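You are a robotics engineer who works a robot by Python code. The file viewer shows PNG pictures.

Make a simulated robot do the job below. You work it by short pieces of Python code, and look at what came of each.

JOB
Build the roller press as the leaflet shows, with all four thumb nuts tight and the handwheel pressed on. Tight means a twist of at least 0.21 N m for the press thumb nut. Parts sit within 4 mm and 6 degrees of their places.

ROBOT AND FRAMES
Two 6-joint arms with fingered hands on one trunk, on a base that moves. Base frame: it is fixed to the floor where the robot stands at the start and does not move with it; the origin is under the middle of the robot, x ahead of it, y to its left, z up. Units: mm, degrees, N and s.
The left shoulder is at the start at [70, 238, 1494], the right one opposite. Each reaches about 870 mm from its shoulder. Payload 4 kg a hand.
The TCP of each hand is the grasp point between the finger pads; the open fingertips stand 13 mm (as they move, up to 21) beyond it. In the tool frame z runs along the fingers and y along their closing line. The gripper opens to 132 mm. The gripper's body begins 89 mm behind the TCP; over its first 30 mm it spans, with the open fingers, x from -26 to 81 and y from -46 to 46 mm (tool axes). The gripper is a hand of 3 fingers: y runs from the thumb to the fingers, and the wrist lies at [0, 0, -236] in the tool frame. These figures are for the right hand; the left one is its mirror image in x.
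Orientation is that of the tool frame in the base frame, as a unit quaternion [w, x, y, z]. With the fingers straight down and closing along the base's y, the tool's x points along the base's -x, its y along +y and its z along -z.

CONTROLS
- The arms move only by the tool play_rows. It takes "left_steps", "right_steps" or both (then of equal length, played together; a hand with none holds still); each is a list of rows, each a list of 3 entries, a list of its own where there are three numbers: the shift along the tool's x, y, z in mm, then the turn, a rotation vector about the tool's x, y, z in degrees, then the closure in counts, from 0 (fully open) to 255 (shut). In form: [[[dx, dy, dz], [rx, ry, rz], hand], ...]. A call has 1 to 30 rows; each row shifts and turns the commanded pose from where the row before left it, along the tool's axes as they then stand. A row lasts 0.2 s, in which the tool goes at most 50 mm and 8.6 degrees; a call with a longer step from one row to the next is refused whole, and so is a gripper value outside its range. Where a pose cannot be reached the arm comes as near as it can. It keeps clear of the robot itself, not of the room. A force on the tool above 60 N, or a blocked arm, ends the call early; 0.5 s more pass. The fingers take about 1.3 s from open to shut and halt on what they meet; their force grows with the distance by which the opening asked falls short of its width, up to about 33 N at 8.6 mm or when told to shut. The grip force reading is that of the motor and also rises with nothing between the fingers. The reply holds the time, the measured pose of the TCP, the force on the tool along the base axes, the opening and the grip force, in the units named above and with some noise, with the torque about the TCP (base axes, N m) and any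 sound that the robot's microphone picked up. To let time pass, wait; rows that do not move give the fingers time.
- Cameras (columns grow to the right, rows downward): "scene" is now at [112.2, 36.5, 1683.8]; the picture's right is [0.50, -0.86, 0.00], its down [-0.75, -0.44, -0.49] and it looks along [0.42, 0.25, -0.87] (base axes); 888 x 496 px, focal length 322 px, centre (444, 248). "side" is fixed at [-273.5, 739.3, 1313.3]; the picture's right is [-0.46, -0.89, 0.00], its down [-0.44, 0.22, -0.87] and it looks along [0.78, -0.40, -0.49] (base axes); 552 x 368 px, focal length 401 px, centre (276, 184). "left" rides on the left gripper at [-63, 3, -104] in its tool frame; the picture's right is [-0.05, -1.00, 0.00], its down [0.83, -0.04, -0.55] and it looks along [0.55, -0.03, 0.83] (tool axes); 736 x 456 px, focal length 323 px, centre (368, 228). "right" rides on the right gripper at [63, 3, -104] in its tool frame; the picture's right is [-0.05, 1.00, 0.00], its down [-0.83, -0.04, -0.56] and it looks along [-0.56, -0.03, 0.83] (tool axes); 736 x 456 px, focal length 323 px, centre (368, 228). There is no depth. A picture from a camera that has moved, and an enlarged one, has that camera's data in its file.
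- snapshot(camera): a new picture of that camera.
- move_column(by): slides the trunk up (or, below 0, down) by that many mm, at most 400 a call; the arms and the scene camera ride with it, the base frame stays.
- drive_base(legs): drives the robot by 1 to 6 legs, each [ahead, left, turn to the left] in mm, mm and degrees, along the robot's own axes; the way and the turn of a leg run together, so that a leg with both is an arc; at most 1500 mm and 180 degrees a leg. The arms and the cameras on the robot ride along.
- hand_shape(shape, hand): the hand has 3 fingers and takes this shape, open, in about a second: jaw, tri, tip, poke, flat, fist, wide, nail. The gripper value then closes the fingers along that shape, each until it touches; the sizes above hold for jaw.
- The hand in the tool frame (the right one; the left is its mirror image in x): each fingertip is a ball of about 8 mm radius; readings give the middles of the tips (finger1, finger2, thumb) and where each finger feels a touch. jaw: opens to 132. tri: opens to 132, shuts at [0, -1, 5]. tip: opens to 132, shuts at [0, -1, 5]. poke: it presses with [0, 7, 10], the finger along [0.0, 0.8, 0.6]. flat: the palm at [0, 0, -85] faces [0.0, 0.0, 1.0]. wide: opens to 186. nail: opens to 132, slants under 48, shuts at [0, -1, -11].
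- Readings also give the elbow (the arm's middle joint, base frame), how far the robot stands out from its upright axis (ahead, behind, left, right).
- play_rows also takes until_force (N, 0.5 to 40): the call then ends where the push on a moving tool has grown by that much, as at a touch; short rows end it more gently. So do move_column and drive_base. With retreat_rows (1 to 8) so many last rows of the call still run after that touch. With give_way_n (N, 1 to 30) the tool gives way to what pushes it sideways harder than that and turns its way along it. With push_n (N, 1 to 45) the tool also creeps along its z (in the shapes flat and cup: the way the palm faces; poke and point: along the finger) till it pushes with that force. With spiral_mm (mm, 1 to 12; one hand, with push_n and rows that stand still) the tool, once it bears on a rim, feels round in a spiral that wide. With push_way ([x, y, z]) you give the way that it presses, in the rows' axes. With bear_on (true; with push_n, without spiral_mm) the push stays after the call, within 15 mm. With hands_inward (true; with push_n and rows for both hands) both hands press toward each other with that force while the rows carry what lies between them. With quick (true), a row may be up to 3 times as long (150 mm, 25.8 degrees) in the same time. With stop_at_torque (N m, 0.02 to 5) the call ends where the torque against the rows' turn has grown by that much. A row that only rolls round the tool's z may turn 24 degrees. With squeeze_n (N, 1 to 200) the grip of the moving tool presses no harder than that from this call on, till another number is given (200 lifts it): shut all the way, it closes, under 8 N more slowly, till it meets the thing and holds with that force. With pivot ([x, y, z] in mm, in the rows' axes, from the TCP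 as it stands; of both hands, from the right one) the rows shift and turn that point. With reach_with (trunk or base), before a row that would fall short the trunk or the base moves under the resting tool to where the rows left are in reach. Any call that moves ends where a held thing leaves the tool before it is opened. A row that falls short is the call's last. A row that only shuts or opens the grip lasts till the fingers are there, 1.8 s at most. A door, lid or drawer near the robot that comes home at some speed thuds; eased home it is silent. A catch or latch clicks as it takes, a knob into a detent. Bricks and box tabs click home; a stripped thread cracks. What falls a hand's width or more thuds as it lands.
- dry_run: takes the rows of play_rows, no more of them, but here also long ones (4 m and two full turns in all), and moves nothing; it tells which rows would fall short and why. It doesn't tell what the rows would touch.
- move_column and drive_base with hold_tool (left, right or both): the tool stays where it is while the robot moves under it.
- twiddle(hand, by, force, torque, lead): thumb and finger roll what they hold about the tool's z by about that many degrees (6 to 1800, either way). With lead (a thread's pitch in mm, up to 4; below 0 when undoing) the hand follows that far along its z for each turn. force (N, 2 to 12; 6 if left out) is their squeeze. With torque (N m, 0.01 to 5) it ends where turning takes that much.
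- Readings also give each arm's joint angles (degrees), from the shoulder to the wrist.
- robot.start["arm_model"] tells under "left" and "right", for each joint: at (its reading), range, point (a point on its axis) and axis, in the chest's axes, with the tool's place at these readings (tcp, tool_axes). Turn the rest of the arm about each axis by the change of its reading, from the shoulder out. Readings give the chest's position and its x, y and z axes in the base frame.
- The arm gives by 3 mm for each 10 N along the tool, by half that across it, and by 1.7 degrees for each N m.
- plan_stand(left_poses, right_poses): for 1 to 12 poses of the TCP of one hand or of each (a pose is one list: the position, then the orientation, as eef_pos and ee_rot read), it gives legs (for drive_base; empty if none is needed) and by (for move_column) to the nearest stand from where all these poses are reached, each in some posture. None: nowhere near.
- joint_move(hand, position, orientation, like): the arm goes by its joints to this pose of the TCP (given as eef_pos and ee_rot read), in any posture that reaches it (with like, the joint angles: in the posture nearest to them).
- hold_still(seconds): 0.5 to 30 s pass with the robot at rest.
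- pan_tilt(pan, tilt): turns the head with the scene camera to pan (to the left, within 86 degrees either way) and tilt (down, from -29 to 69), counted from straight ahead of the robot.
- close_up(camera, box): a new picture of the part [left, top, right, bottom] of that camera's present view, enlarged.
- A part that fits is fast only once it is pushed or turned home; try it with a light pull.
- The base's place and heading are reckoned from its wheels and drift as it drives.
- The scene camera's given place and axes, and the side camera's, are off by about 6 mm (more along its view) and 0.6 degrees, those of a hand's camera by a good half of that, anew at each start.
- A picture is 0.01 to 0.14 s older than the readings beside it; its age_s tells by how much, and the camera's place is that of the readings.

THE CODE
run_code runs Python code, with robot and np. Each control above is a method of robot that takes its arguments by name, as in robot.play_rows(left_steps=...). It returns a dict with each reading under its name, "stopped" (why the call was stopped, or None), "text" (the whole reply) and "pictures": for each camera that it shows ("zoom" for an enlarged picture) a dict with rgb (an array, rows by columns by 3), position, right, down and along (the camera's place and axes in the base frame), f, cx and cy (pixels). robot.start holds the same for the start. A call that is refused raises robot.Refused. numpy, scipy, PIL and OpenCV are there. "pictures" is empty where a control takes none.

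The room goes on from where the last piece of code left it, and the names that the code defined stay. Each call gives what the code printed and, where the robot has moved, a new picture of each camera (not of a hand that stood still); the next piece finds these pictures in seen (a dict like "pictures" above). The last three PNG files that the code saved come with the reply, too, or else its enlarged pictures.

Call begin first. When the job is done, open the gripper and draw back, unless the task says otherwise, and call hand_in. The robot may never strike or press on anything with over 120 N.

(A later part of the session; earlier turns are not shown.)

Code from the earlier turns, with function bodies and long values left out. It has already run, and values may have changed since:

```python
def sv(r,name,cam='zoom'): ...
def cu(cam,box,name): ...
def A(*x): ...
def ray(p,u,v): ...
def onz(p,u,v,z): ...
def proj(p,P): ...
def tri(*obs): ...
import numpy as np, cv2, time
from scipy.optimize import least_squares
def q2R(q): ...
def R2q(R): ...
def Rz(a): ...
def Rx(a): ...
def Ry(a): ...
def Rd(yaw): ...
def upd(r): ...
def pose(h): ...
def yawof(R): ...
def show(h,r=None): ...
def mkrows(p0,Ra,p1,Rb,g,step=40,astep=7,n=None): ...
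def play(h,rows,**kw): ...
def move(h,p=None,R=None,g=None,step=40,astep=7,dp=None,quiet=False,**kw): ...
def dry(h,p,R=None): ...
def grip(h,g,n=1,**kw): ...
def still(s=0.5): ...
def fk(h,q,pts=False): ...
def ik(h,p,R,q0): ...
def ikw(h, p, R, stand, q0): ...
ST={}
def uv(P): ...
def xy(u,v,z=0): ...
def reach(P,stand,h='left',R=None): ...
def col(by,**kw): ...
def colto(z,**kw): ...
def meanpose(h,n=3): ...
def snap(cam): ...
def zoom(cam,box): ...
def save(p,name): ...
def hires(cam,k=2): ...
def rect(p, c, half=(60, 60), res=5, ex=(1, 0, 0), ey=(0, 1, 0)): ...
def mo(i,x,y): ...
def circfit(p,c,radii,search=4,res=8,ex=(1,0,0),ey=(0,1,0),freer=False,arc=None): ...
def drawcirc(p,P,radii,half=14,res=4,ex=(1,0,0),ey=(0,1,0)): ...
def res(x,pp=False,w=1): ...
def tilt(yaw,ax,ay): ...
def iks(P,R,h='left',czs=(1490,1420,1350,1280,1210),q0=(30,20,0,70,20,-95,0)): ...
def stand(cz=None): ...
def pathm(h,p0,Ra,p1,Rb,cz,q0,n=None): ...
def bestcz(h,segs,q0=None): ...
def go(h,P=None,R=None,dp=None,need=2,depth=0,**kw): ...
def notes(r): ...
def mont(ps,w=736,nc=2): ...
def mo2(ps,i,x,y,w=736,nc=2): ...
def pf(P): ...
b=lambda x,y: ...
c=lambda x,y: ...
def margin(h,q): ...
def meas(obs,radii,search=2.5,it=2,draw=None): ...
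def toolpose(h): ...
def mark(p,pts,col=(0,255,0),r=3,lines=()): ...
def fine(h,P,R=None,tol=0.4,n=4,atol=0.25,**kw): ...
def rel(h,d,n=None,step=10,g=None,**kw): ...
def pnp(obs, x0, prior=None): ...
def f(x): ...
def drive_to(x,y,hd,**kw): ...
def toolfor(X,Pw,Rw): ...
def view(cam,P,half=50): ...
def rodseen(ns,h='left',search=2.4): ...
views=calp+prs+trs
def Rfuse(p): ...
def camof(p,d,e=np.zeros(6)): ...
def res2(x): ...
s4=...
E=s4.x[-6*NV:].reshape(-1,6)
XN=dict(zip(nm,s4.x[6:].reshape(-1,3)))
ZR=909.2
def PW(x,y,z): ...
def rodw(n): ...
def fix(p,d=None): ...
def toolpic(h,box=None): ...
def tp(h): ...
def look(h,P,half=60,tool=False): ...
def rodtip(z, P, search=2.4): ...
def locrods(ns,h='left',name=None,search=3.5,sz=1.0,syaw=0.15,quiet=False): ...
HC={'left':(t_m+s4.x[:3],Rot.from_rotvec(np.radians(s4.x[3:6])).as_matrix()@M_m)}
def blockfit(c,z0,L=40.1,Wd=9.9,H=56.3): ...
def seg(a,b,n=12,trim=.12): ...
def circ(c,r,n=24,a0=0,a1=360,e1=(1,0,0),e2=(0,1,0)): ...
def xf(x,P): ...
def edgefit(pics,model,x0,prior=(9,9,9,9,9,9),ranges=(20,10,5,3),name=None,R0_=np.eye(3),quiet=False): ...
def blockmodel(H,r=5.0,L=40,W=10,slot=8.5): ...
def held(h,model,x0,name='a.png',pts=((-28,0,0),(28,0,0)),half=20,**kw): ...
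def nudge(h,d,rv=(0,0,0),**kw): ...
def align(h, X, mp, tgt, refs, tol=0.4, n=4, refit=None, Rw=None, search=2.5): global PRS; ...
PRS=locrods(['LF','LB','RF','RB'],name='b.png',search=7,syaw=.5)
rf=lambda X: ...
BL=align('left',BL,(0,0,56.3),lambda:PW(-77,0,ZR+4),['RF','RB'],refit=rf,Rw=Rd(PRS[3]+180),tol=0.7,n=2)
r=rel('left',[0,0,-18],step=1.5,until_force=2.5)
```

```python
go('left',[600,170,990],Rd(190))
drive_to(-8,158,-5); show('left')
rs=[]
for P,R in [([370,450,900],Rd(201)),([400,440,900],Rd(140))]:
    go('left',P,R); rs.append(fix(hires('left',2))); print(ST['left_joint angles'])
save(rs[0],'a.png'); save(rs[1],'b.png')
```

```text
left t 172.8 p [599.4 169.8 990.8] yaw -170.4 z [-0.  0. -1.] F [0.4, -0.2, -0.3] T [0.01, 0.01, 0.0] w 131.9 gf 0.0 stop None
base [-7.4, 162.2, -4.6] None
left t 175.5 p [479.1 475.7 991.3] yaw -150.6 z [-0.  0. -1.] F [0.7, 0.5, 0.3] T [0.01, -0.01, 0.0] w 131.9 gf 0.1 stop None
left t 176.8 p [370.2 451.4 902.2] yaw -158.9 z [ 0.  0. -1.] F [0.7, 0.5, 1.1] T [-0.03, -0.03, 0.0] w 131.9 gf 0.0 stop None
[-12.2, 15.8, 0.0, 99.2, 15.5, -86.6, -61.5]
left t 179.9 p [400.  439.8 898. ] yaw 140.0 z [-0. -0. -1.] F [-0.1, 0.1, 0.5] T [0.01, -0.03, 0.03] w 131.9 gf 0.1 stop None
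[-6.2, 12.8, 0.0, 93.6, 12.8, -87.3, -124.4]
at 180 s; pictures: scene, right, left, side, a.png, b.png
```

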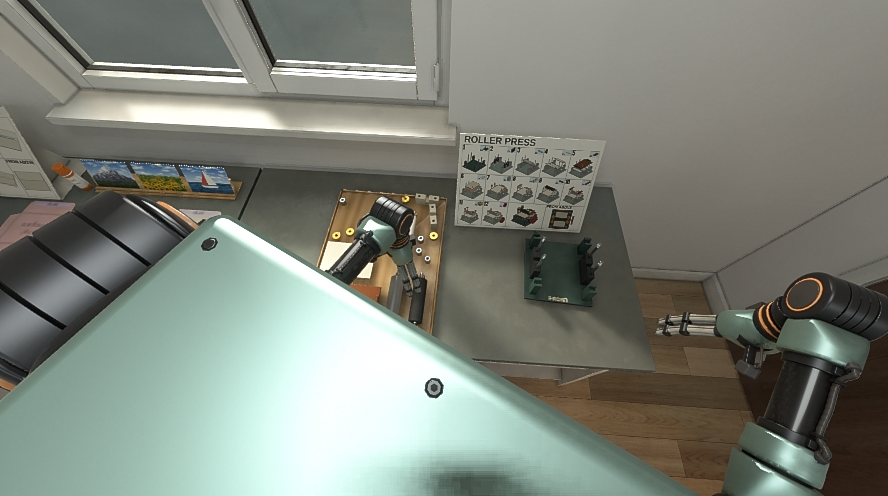

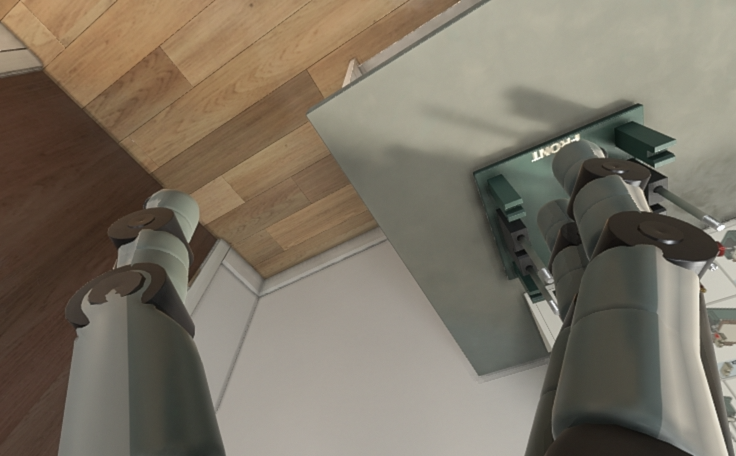

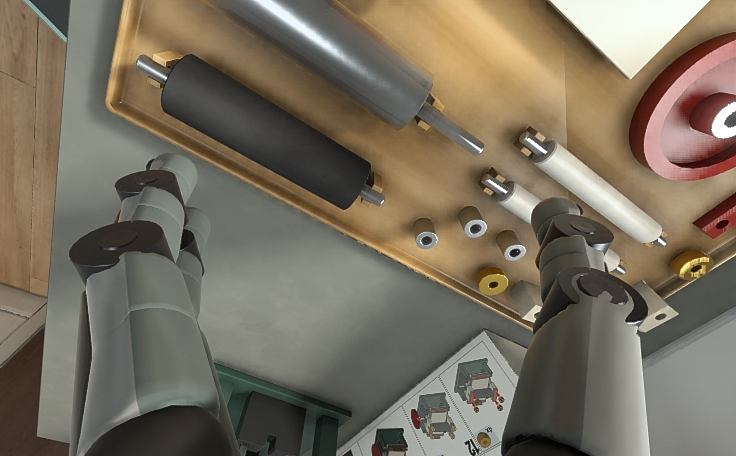

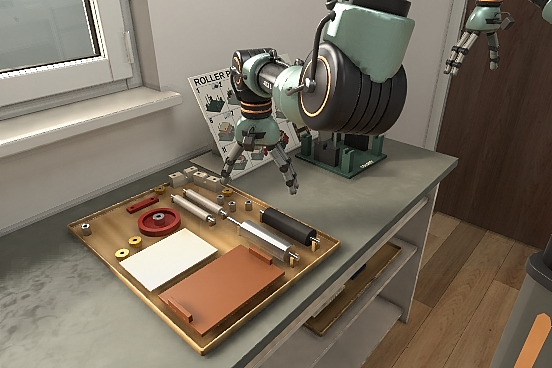

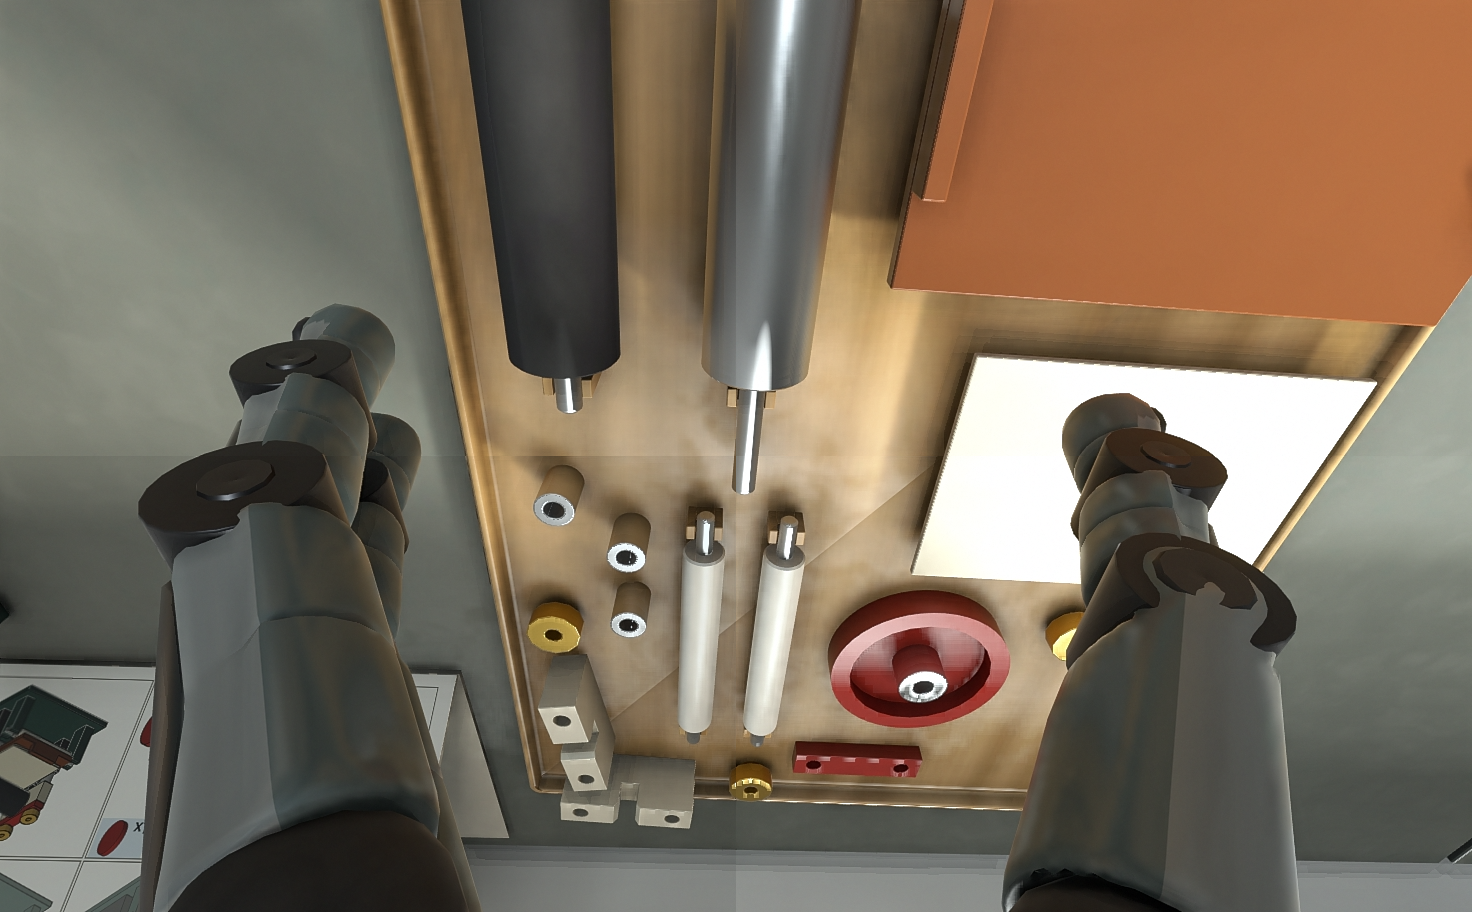

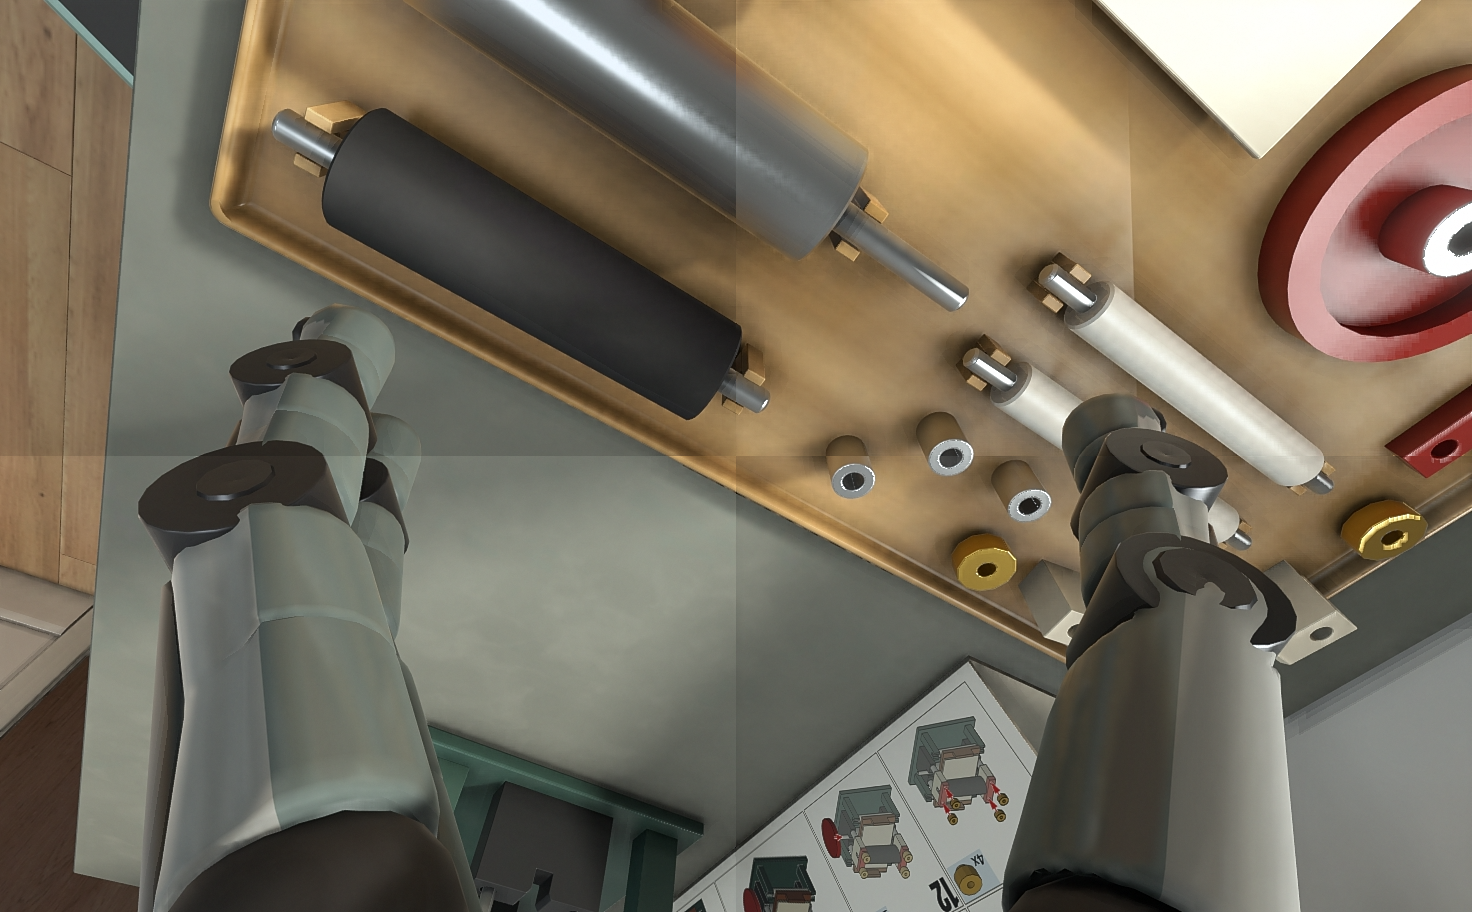

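```python
def cylfit(obs,c0,yaw0,r0):
    def geo(x):
        a=A(np.cos(np.radians(x[2])),np.sin(np.radians(x[2])),0); n=A(-a[1],a[0],0); c=A(*c0)+n*x[0]+A(0,0,x[1]); return c,a
    def f(x):
        c,a=geo(x); r=[]
        for p,u,v in obs:
            o,d=ray(p,u,v); m=np.cross(a,d); r.append(abs((o-c)@m)/np.linalg.norm(m)-x[3])
        return r
    s=least_squares(f,[0,0,yaw0,r0]); c,a=geo(s.x); ts=[]
    for p,u,v in obs:
        o,d=ray(p,u,v); ts.append(np.linalg.lstsq(np.c_[a,-d],o-c,rcond=None)[0][0])
    print('c',c,'yaw %.2f r %.2f'%(s.x[2],s.x[3]),'res',np.round(s.fun,1),'t',np.round(ts,1)); return c,a,np.array(ts)
a_,b_=rs
blk=cylfit([(a_,461,0),(a_,509,355),(a_,610,0),(a_,620,350),(b_,385,110),(b_,741,325),(b_,326,219),(b_,690,420)],(354,385,795),20,18)
stl=cylfit([(a_,716,0),(a_,703,365),(a_,862,0),(a_,808,372),(b_,866,150),(b_,410,0),(b_,800,260)],(334,449,795),20,20)
id1=cylfit([(a_,760,558),(a_,743,728),(a_,804,560),(a_,776,730),(b_,1110,284),(b_,1323,455),(b_,1068,328),(b_,1300,486)],(535,549,785),20,10)
sh=cylfit([(a_,738,395),(a_,732,488),(a_,764,395),(a_,755,490),(b_,851,204),(b_,969,289),(b_,835,230),(b_,953,310)],(334,449,795),20,5)
for n in('sp1','sp2','sp3'): print(n,circfit(a_,XN[n],[4.5,8.5],search=6)[0]-XN[n],circfit(b_,XN[n],[4.5,8.5],search=6)[0]-XN[n])
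s_=stand(); P=A(s_[0],s_[1],s_[3])+Rz(s_[2])@A(280,-400,-540); print(dry('right',P,Rd(s_[2])))
move('right',P,Rd(s_[2])); print(ST['right_joint angles'],uv(P))
```

```text
c [356.42 378.32 779.6 ] yaw 19.91 r 20.50 res [ 0.2  0.3  0.4  0.1 -0.7  0.2 -0.6  0. ] t [-29.1  80.  -32.2  79.8 -57.3  77.4 -58.6  78.4]
c [334.3  448.18 779.5 ] yaw 19.99 r 20.37 res [ 0.8 -0.   0.5  0.3 -0.8 -0.3 -0.5] t [-37.2  79.1 -40.   78.1  74.3 -58.7  76.2]
c [535.96 546.46 767.1 ] yaw 20.70 r 9.80 res [ 1.   0.8  1.4  0.1  0.3 -1.8  0.6 -2.4] t [-32.5 110.7 -35.3 107.2 -40.1 100.6 -40.2 107.6]
c [334.79 446.88 779.92] yaw 20.49 r 4.86 res [ 0.4  0.2  0.3  0.3 -0.1 -0.5 -0.1 -0.4] t [ 91.4 137.8  90.5 137.9  80.5 133.9  80.8 134. ]
sp1 [ 2.16 -2.03  0.  ] [-0.08 -1.28  0.  ]
sp2 [ 2.18 -1.92  0.  ] [ 0.06 -1.15  0.  ]
sp3 [ 1.97 -1.85  0.  ] [ 0.06 -1.29  0.  ]
every row is in reach
right fingertips at the last pose, as now bent (base frame): [[236.0, -183.0, 948.0], [260.0, -186.0, 948.0], [235.0, -333.0, 949.0]]
right t 182.5 p [ 242.8 -256.6  954.7] yaw -5.0 z [ 0.  0. -1.] F [-0.9, 0.6, -0.3] T [-0.01, 0.02, 0.0] w 132.1 gf 0.1 stop None
[-29.0, 44.9, 0.0, 112.6, 39.1, -77.9, -73.9] [ 130.28 -329.21  953.9 ]
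at 183 s; pictures: scene, right, side
```

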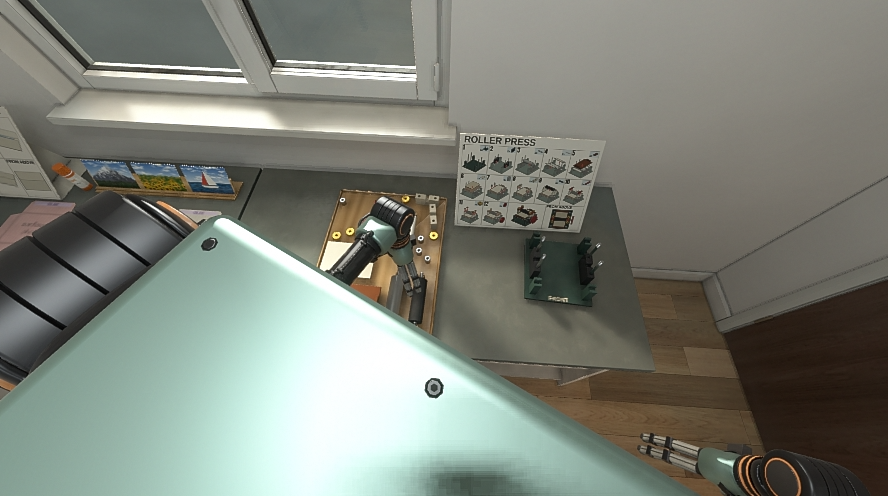

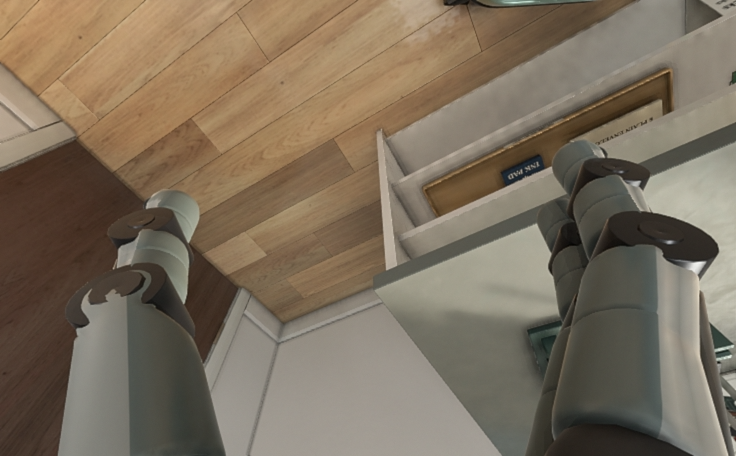

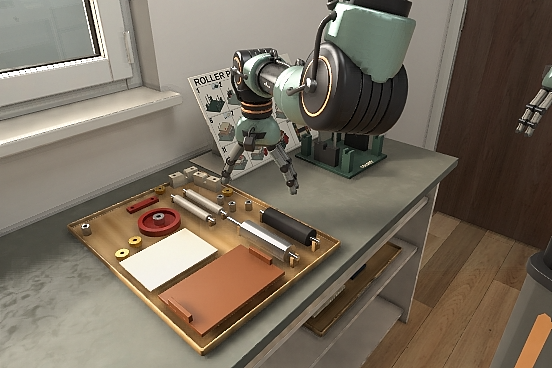

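```python
V=[camof(p,s4.x[:6],E[i]) for i,p in enumerate(views)]
e1=A(np.cos(np.radians(20)),np.sin(np.radians(20)),0); e2=A(-e1[1],e1[0],0)
def cylmodel(p,c,a,r,t0,t1,n=20):
    o=p['position']-c; o=o-(o@a)*a; D=np.linalg.norm(o); u=o/D; w=np.cross(a,u); ca=r/D; sa=np.sqrt(1-ca*ca)
    return [[c+a*t0+r*(ca*u+s*sa*w),c+a*t1+r*(ca*u+s*sa*w)] for s in(-1,1)]
def cyldraw(p,c,yaw,parts,im=None,col=(0,255,0)):
    a=A(np.cos(np.radians(yaw)),np.sin(np.radians(yaw)),0); n=A(-a[1],a[0],0); Ls=[]
    for r,t0,t1 in parts:
        Ls+=cylmodel(p,c,a,r,t0,t1)
        for t in(t0,t1): Ls.append([c+a*t+r*(np.cos(th)*n+np.sin(th)*A(0,0,1)) for th in np.linspace(0,2*np.pi,40)])
    q=dict(p); 
    if im is not None: q['rgb']=im
    return mark(q,[],lines=Ls,col=col)
save(V[3]['rgb'][0:900,0:2600][::2,::2].copy(),'a.png'); save(V[1]['rgb'][0:1500,1000:2000],'b.png'); save(V[8]['rgb'][0:1000,0:2000][::2,::2].copy(),'c.png')
```

```text
at 183 s; pictures: a.png, b.png, c.png
```

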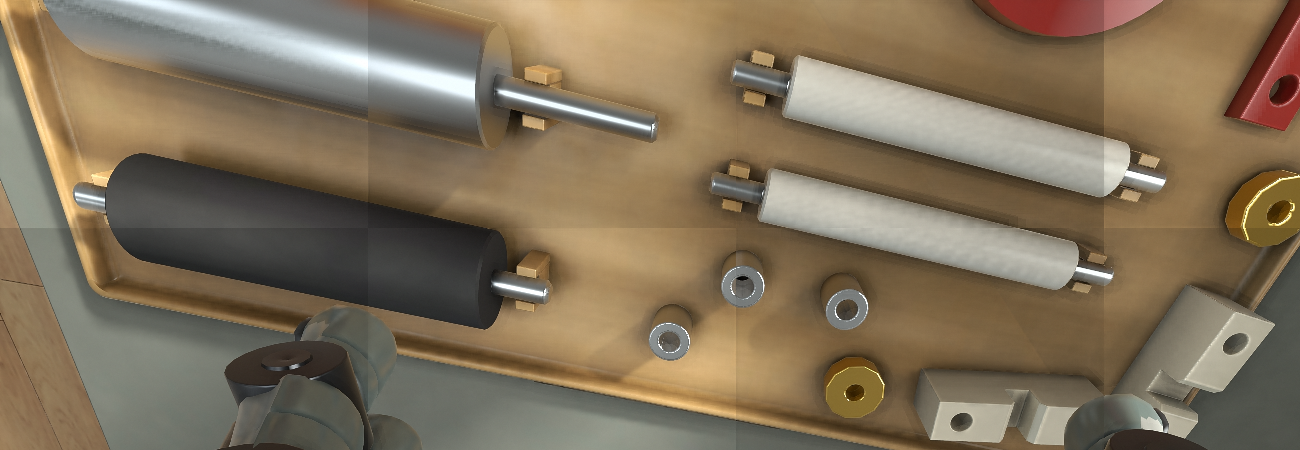

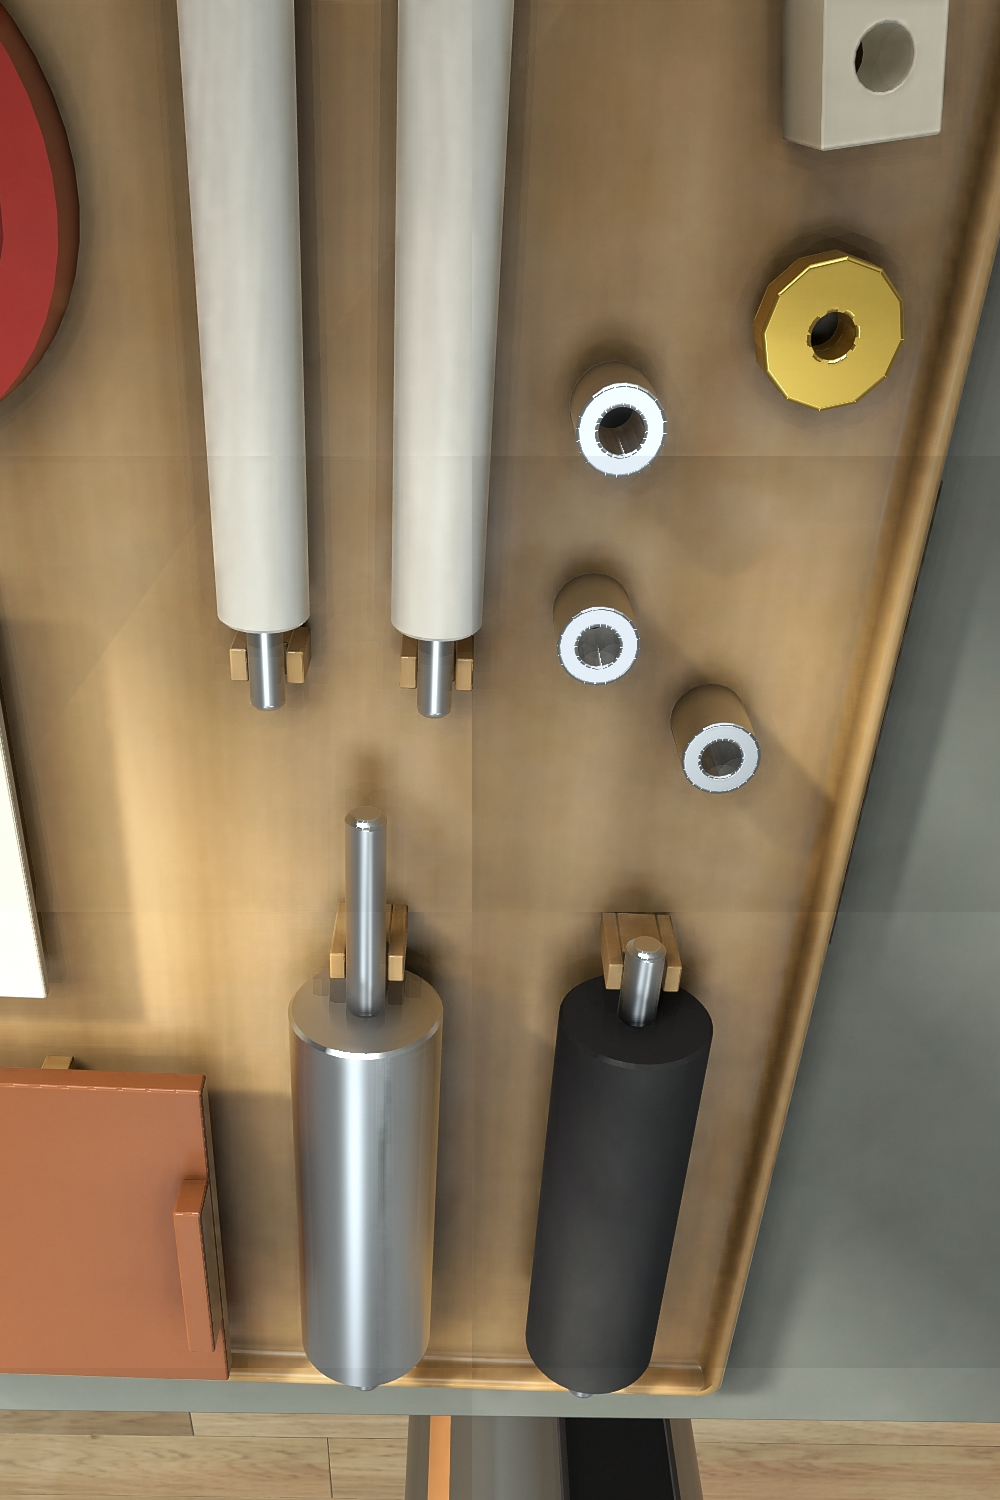

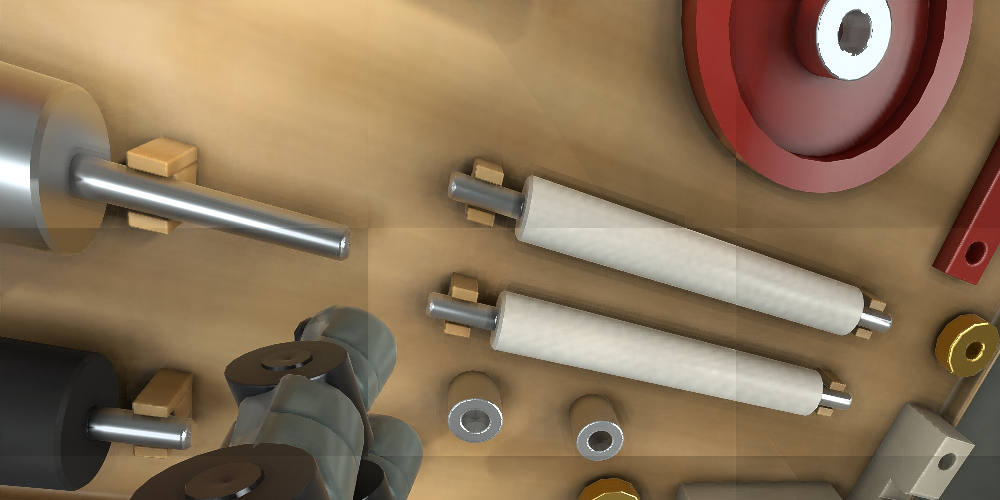

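```python
a=lambda x,y:(V[3],2*x,2*y); b=lambda x,y:(V[1],1000+x,y); c=lambda x,y:(V[8],2*x,2*y)
blk=cylfit([a(143,153),a(497,230),a(138,260),a(484,329),b(558,1015),b(526,1335),b(713,1030),b(653,1350),c(97,353)],(354,385,795),20,18)
stl=cylfit([a(494,22),a(490,149),b(288,1008),b(302,1335),b(444,1015),b(430,1340),c(72,84),c(65,254)],(334,449,795),20,20)
id1=cylfit([a(798,55),a(1122,143),a(786,118),a(1104,197),b(178,0),b(217,610),b(296,0),b(310,612),c(533,176),c(858,289),c(521,240),c(845,335)],(535,549,785),20,10)
id2=cylfit([a(770,169),a(1073,241),a(760,220),a(1060,290),b(399,0),b(391,620),b(514,0),b(482,622),c(506,291),c(818,370),c(497,349),c(809,416)],(548,515,785),20,10)
for n,o,cy in [('steel tip',[a(654,128),b(366,815),c(344,245)],stl),('blk tip',[a(547,291),b(646,945),c(188,437)],blk),('id1 near',[a(735,71),c(452,185)],id1),('id1 far',[a(1163,182),c(889,324)],id1),('steel face',[a(496,92),b(366,1005),c(77,172)],stl),('blk face',[a(494,284),b(638,1015),c(91,422)],blk)]:
    P,e=tri(*o); print(n,P,e,(P-cy[0])@cy[1])
print('blk near tip',(onz(*a(75,195),blk[0][2])-blk[0])@blk[1])
for n,o in [('bed corner',[b(205,1078)]),('bed near',[b(229,1380)])]: print(n,[onz(*o[0],z) for z in(788,792)])
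```

```text
c [354.81 382.8  789.72] yaw 20.15 r 19.91 res [ 0.2  0.1 -0.1 -0.1  0.1 -0.1  0.1  0.2 -0.3] t [-55.6  75.1 -56.3  75.   73.6 -55.4  76.4 -51.1  74.8]
c [333.77 449.62 788.49] yaw 20.05 r 19.93 res [-0.  -0.3  0.2  0.2  0.3  0.2 -0.3 -0.1] t [ 70.8  71.6  72.5 -57.   69.9 -61.1  71.   72. ]
c [535.49 547.66 780.26] yaw 19.99 r 9.82 res [ 0.2 -0.2  0.2 -0.4  0.1  0.4  0.4  0.2 -0.1 -0.4 -0.  -0.4] t [-49.1  78.4 -48.2  81.4  60.6 -48.4  61.6 -49.  -48.7  80.5 -48.3  81.9]
c [549.02 512.22 780.31] yaw 20.08 r 9.85 res [-0.4  0.1 -0.4 -0.2 -0.1  0.2  0.2  0.1 -0.1  0.2 -0.   0.2] t [-50.   78.7 -49.6  81.4  61.8 -49.9  62.7 -49.6 -49.1  80.3 -48.6  81.5]
steel tip [454.58 493.54 789.02] [0.29 0.31 0.44] 128.54442766650854
blk tip [446.75 416.37 789.72] [0.76 0.53 0.86] 97.87464192713261
id1 near [469.42 524.19 783.93] [0.22 0.22] -70.10859032226163
id1 far [628.87 582.37 782.99] [0.07 0.07] 99.6203915083789
steel face [401.79 474.25 788.7 ] [0.62 0.24 0.42] 72.34200671968334
blk face [426.27 408.05 789.04] [0.54 0.22 0.34] 75.78131405333457
blk near tip -80.01918878408037
bed corner [array([360.75, 505.91, 788.  ]), array([364.4 , 506.24, 792.  ])]
bed near [array([238.27, 462.53, 788.  ]), array([243.77, 463.51, 792.  ])]
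at 183 s; pictures: none, as the robot has not moved
```

```python
TC=dict(position=HC['left'][0],right=HC['left'][1][:,0],down=HC['left'][1][:,1],along=HC['left'][1][:,2],f=322.6,cx=368,cy=228)
def onx(p,u,v,x):
    o,d=ray(p,u,v); return o+d*(x-o[0])/d[0]
print('w47 thumb dist',onx(TC,489,222,-9),'mid',onx(TC,593,287,-11),'finger dist',onx(TC,231,179,-21),'mid',onx(TC,148,234,-23))
print('w18 thumb dist',onx(TC,453,220,-9),'mid',onx(TC,553,272,-11),'finger dist',onx(TC,280,177,-21),'mid',onx(TC,197,228,-23))
print('w132 thumb dist',onx(TC,582,228,-9),'mid',onx(TC,607,292,-11),'finger dist',onx(TC,145,182,-21),'mid',onx(TC,115,242,-23))
SC=A(340.3,452.0,0)
def sf(P): d=np.array(P)-SC; return A(d@e1,d@e2,P[2])
for n,o in [('tab top far inner',[b(175,1213),(a_,946,200)]),('tab top far outer',[b(203,1212),(a_,923,202)]),('bed far corner top',[b(203,1088),(a_,893,289)])]:
    P,e=tri(*o); print(n,sf(P),e)
for z in(803,808): print(z,sf(onz(*b(186,1350),z)),sf(onz(*b(212,1351),z)))
save(V[6]['rgb'][0:700,900:2800],'a.png'); save(V[0]['rgb'][900:1700,950:2000],'b.png')
```

```text
w47 thumb dist [ -9.   -39.6  -14.32] mid [-11.   -55.48 -46.91] finger dist [-21.    44.86 -14.77] mid [-23.    50.92 -48.21]
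w18 thumb dist [ -9.   -27.33 -14.01] mid [-11.   -47.72 -41.64] finger dist [-21.    30.39 -11.73] mid [-23.    41.58 -45.12]
w132 thumb dist [ -9.   -71.07 -15.67] mid [-11.   -58.08 -48.55] finger dist [-21.    68.57 -19.37] mid [-23.    55.93 -51.55]
tab top far inner [  1.29  50.97 802.8 ] [0.85 0.85]
tab top far outer [  2.26  43.58 803.13] [0.41 0.41]
bed far corner top [ 34.47  43.95 788.37] [0.41 0.41]
803 [-57.87  53.31 803.  ] [-57.94  45.5  803.  ]
808 [-51.26  51.87 808.  ] [-51.33  44.21 808.  ]
at 183 s; pictures: a.png, b.png
```

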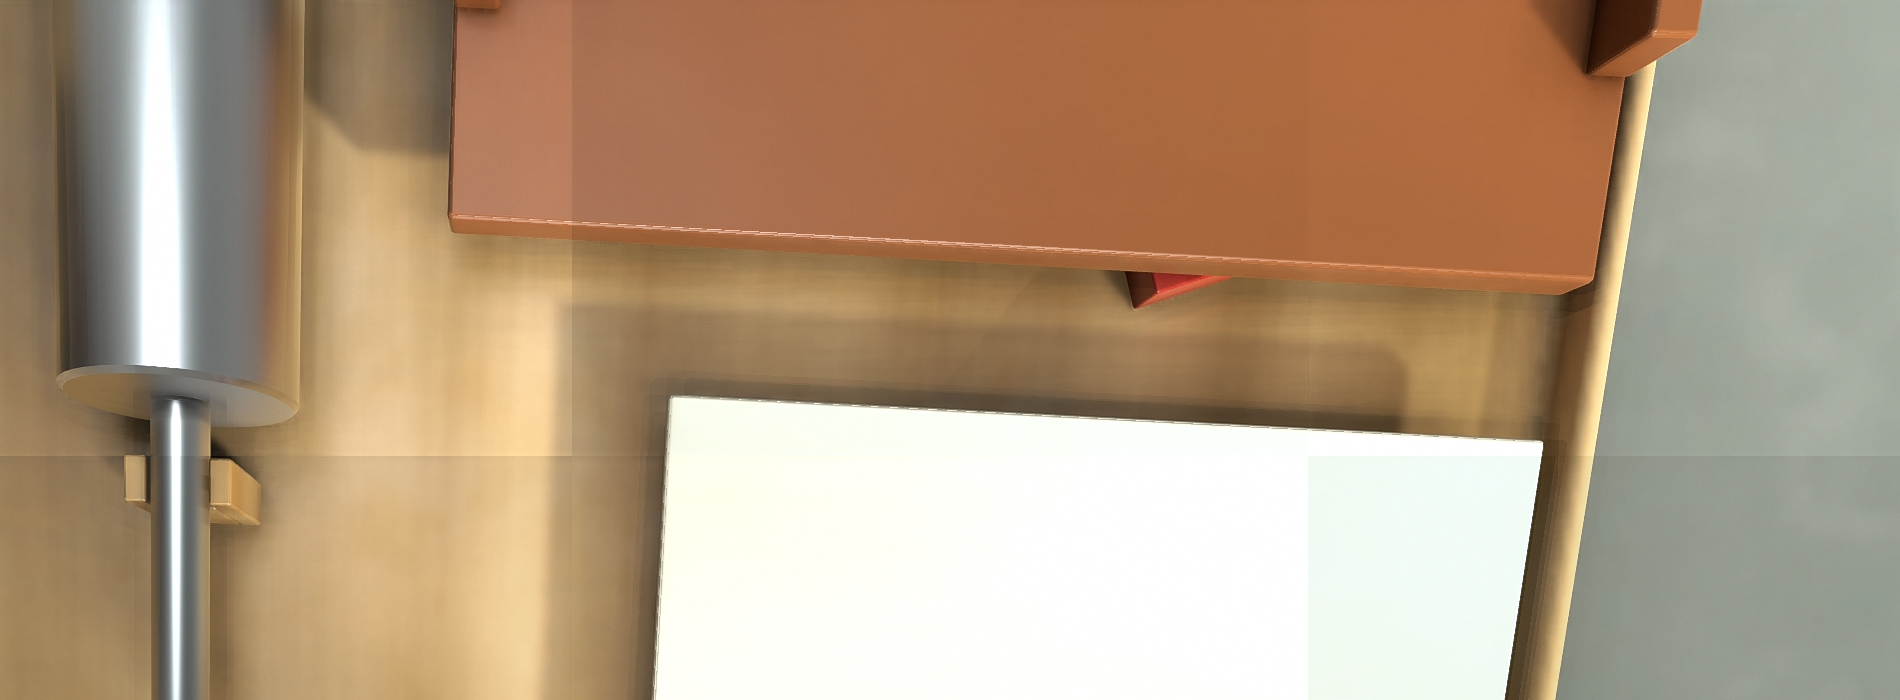

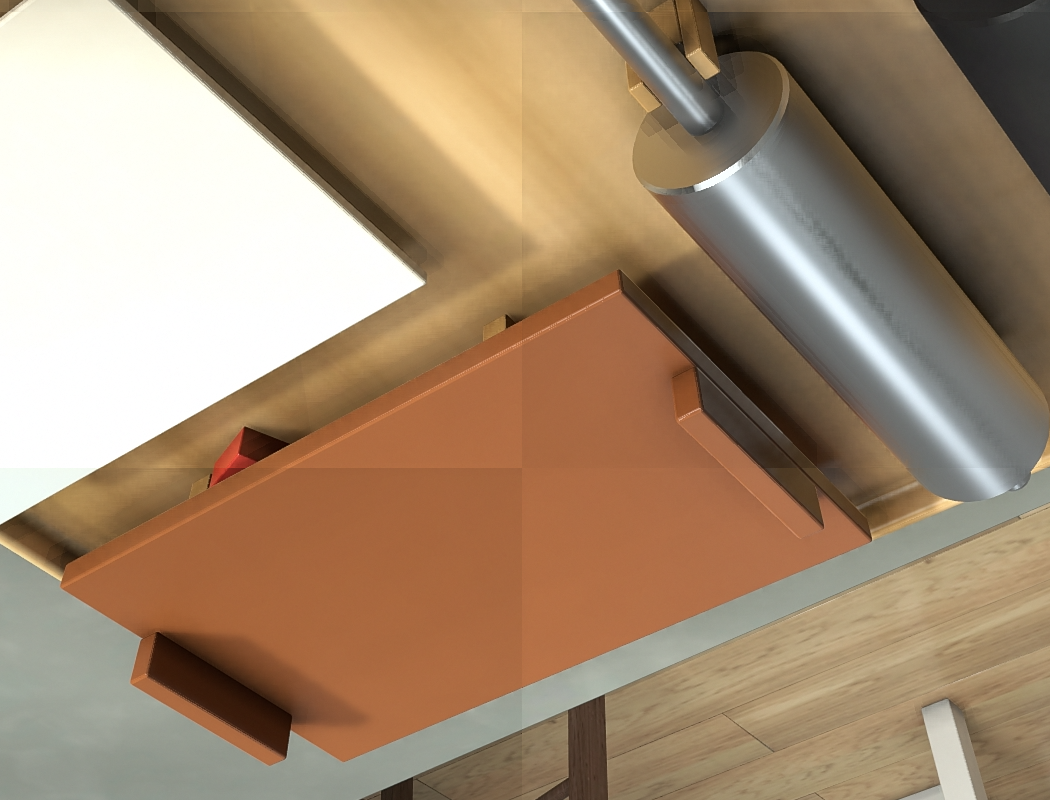

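```python
STEEL=[(20,-65,65),(5,-88,-65),(5,65,121.5)]; BLACK=[(20,-65,65),(5,-87,-65),(5,65,87)]; IDLER=[(10,-65,65),(4,-85,-65),(4,65,85)]
T=A(352.7,454.5,850)
go('left',T,Rd(200)); grip('left',162,squeeze_n=200); fine('left',T,Rd(200),tol=.8,n=1)
z=fix(hires('left',2)); save(cyldraw(z,A(341.4,450.4,788.8),20.05,STEEL),'a.png')
```

```text
left t 184.9 p [352.2 455.  849. ] yaw -160.2 z [ 0.  0. -1.] F [0.2, -0.1, -0.4] T [-0.01, 0.04, -0.02] w 131.9 gf 0.2 stop None
left t 187.0 p [352.2 455.4 849.3] yaw -160.3 z [-0.  0. -1.] F [0.4, 0.2, -0.3] T [-0.01, -0.03, -0.02] w 41.5 gf 0.0 stop None
left fine 1 at [353.  454.4 850.4] err [ 0.3 -0.1  0.4] aerr 0.50 F [0.4, -1.8, 0.3]
at 188 s; pictures: scene, left, side, a.png
```

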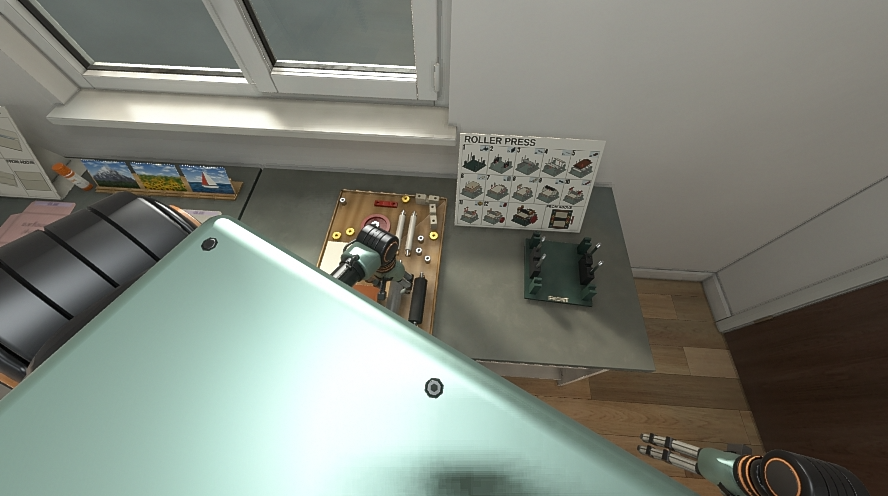

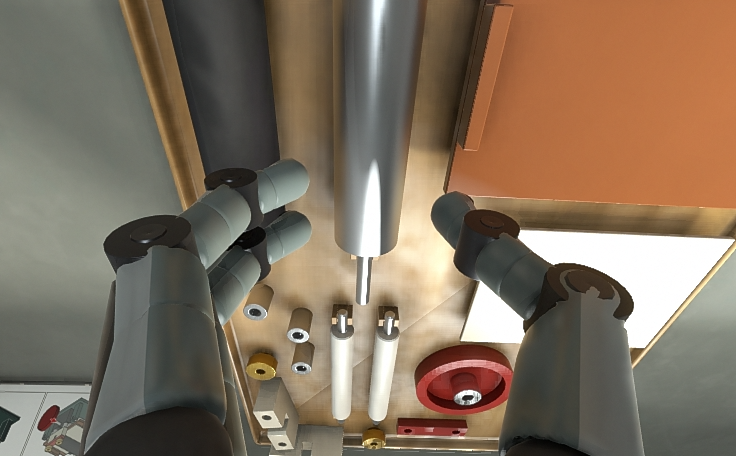

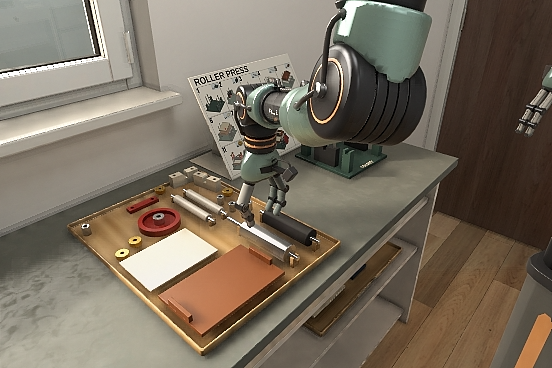

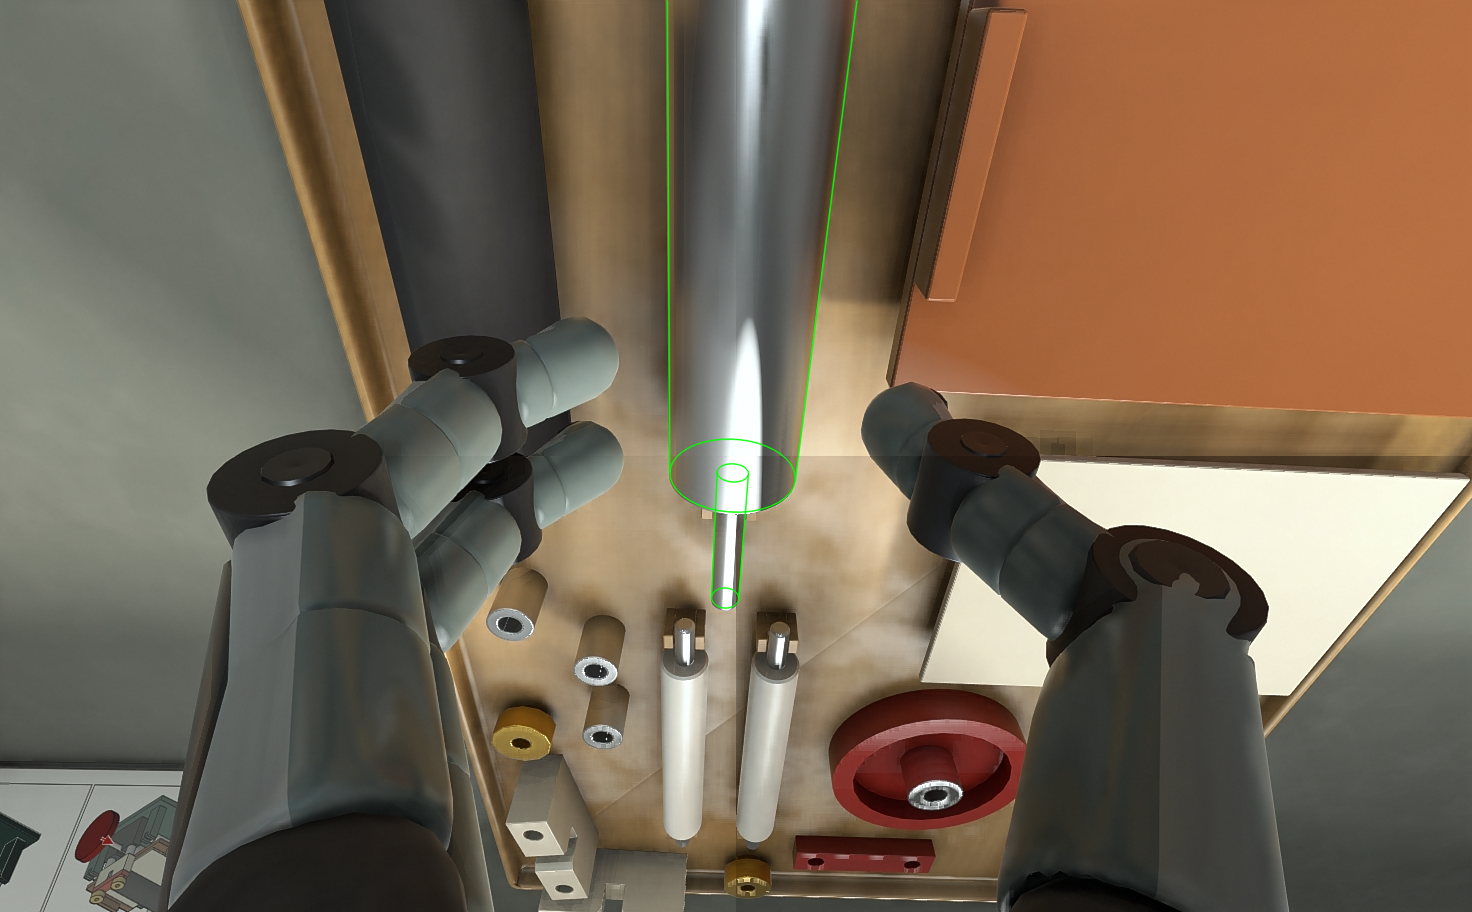

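```python
print(ST['left_width'])
r=col(791-pose('left')[0][2],until_force=3); show('left')
if not r['stopped']:
    grip('left',255); print(ST['left_touch'])
    col(25); still(1); show('left'); print(ST['left_mean force'],ST['left_touch'])
```

```text
46.9
left t 191.9 p [352.6 455.4 792.3] yaw -159.9 z [ 0.   -0.01 -1.  ] F [0.1, 0.4, 1.6] T [-0.09, -0.01, 0.01] w 47.0 gf 0.0 stop None
left t 193.7 p [353.6 454.4 788.4] yaw -159.9 z [ 0.   -0.01 -1.  ] F [-0.9, -0.3, -0.5] T [0.02, -0.02, 0.01] w 34.3 gf 33.5 stop None
[[-11.2, 19.8, 4.5], [12.1, 20.5, 5.1], [0.3, -20.4, 2.2]]
left t 195.7 p [353.1 454.7 815.5] yaw -159.9 z [ 0.01 -0.01 -1.  ] F [0.2, 0.0, -4.2] T [0.01, -0.02, 0.01] w 34.3 gf 33.1 stop None
[0.13, -0.08, -4.77] [[-12.1, 20.7, 4.6], [12.1, 20.5, 4.3], [0.4, -19.1, 1.8]]
at 196 s; pictures: scene, right, left, side
```

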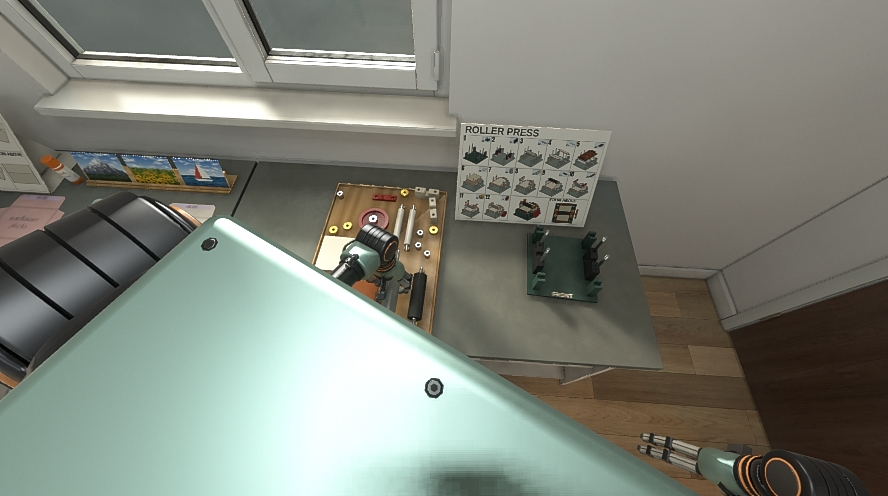

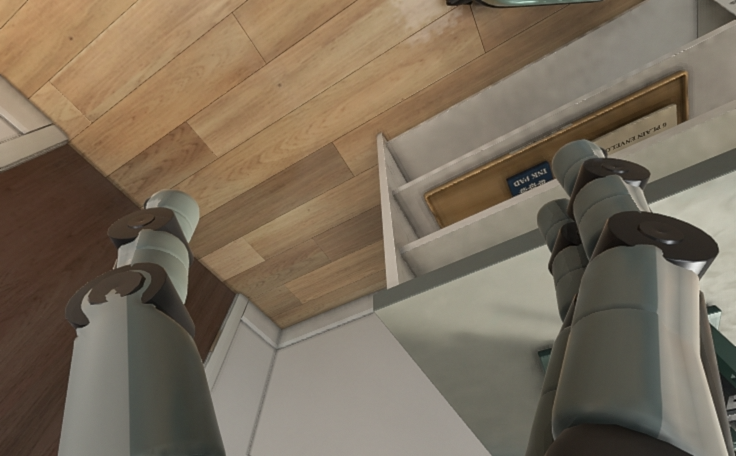

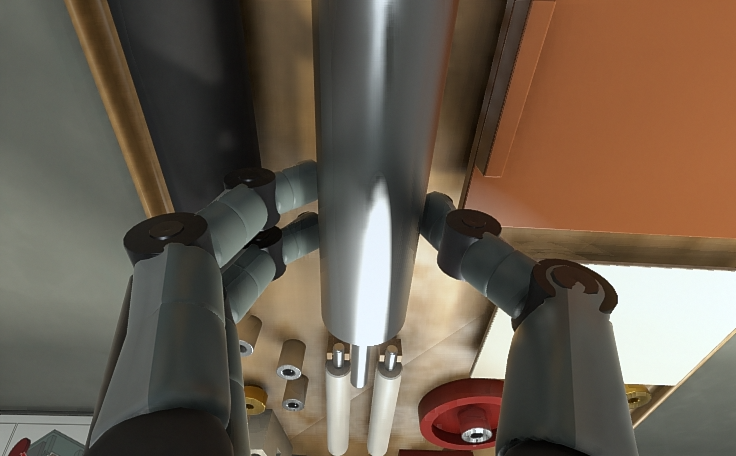

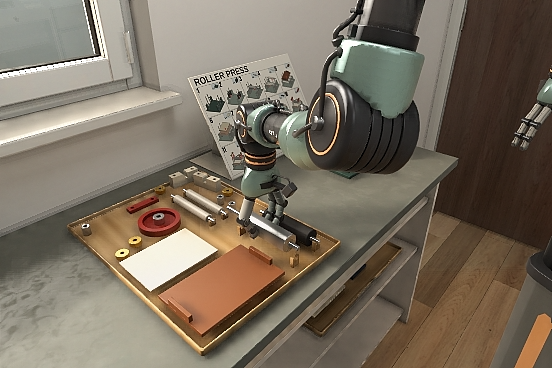

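```python
col(40); go('left',dp=[0,0,40]); go('left',[470,470,985],Rd(170),step=25,astep=5)
drive_to(37,39,-25); show('left')
go('left',PW(0,10,985),Rd(PRS[3]+90),step=25,astep=5); print(ST['left_joint angles'])
z=toolpic('left'); z2=fix(hires('left',2)); save(z2,'a.png')
```

```text
>> right hand out of reach, approached as far as the arm can: row 1
left t 197.5 p [353.6 455.7 891.3] yaw -159.9 z [ 0.01 -0.01 -1.  ] F [-0.9, 0.6, -4.5] T [-0.01, -0.05, -0.02] w 34.1 gf 33.2 stop None
left t 200.1 p [469.  469.4 983.5] yaw 170.2 z [ 0. -0. -1.] F [0.7, 0.3, -4.1] T [-0.01, -0.03, 0.0] w 34.1 gf 33.1 stop None
base [41.3, 35.6, -25.0] None
left t 203.0 p [592.6 159.7 983.2] yaw 149.7 z [ 0.  0. -1.] F [-1.4, 0.3, -4.4] T [-0.03, -0.06, 0.0] w 34.7 gf 33.1 stop None
left t 205.3 p [656.7  46.3 983.1] yaw 108.1 z [-0. -0. -1.] F [0.5, 0.0, -5.0] T [-0.05, -0.03, 0.03] w 34.4 gf 33.3 stop None
[25.5, 4.3, 0.0, 70.7, 4.0, -96.3, -138.0]
at 205 s; pictures: scene, right, left, side, a.png
```

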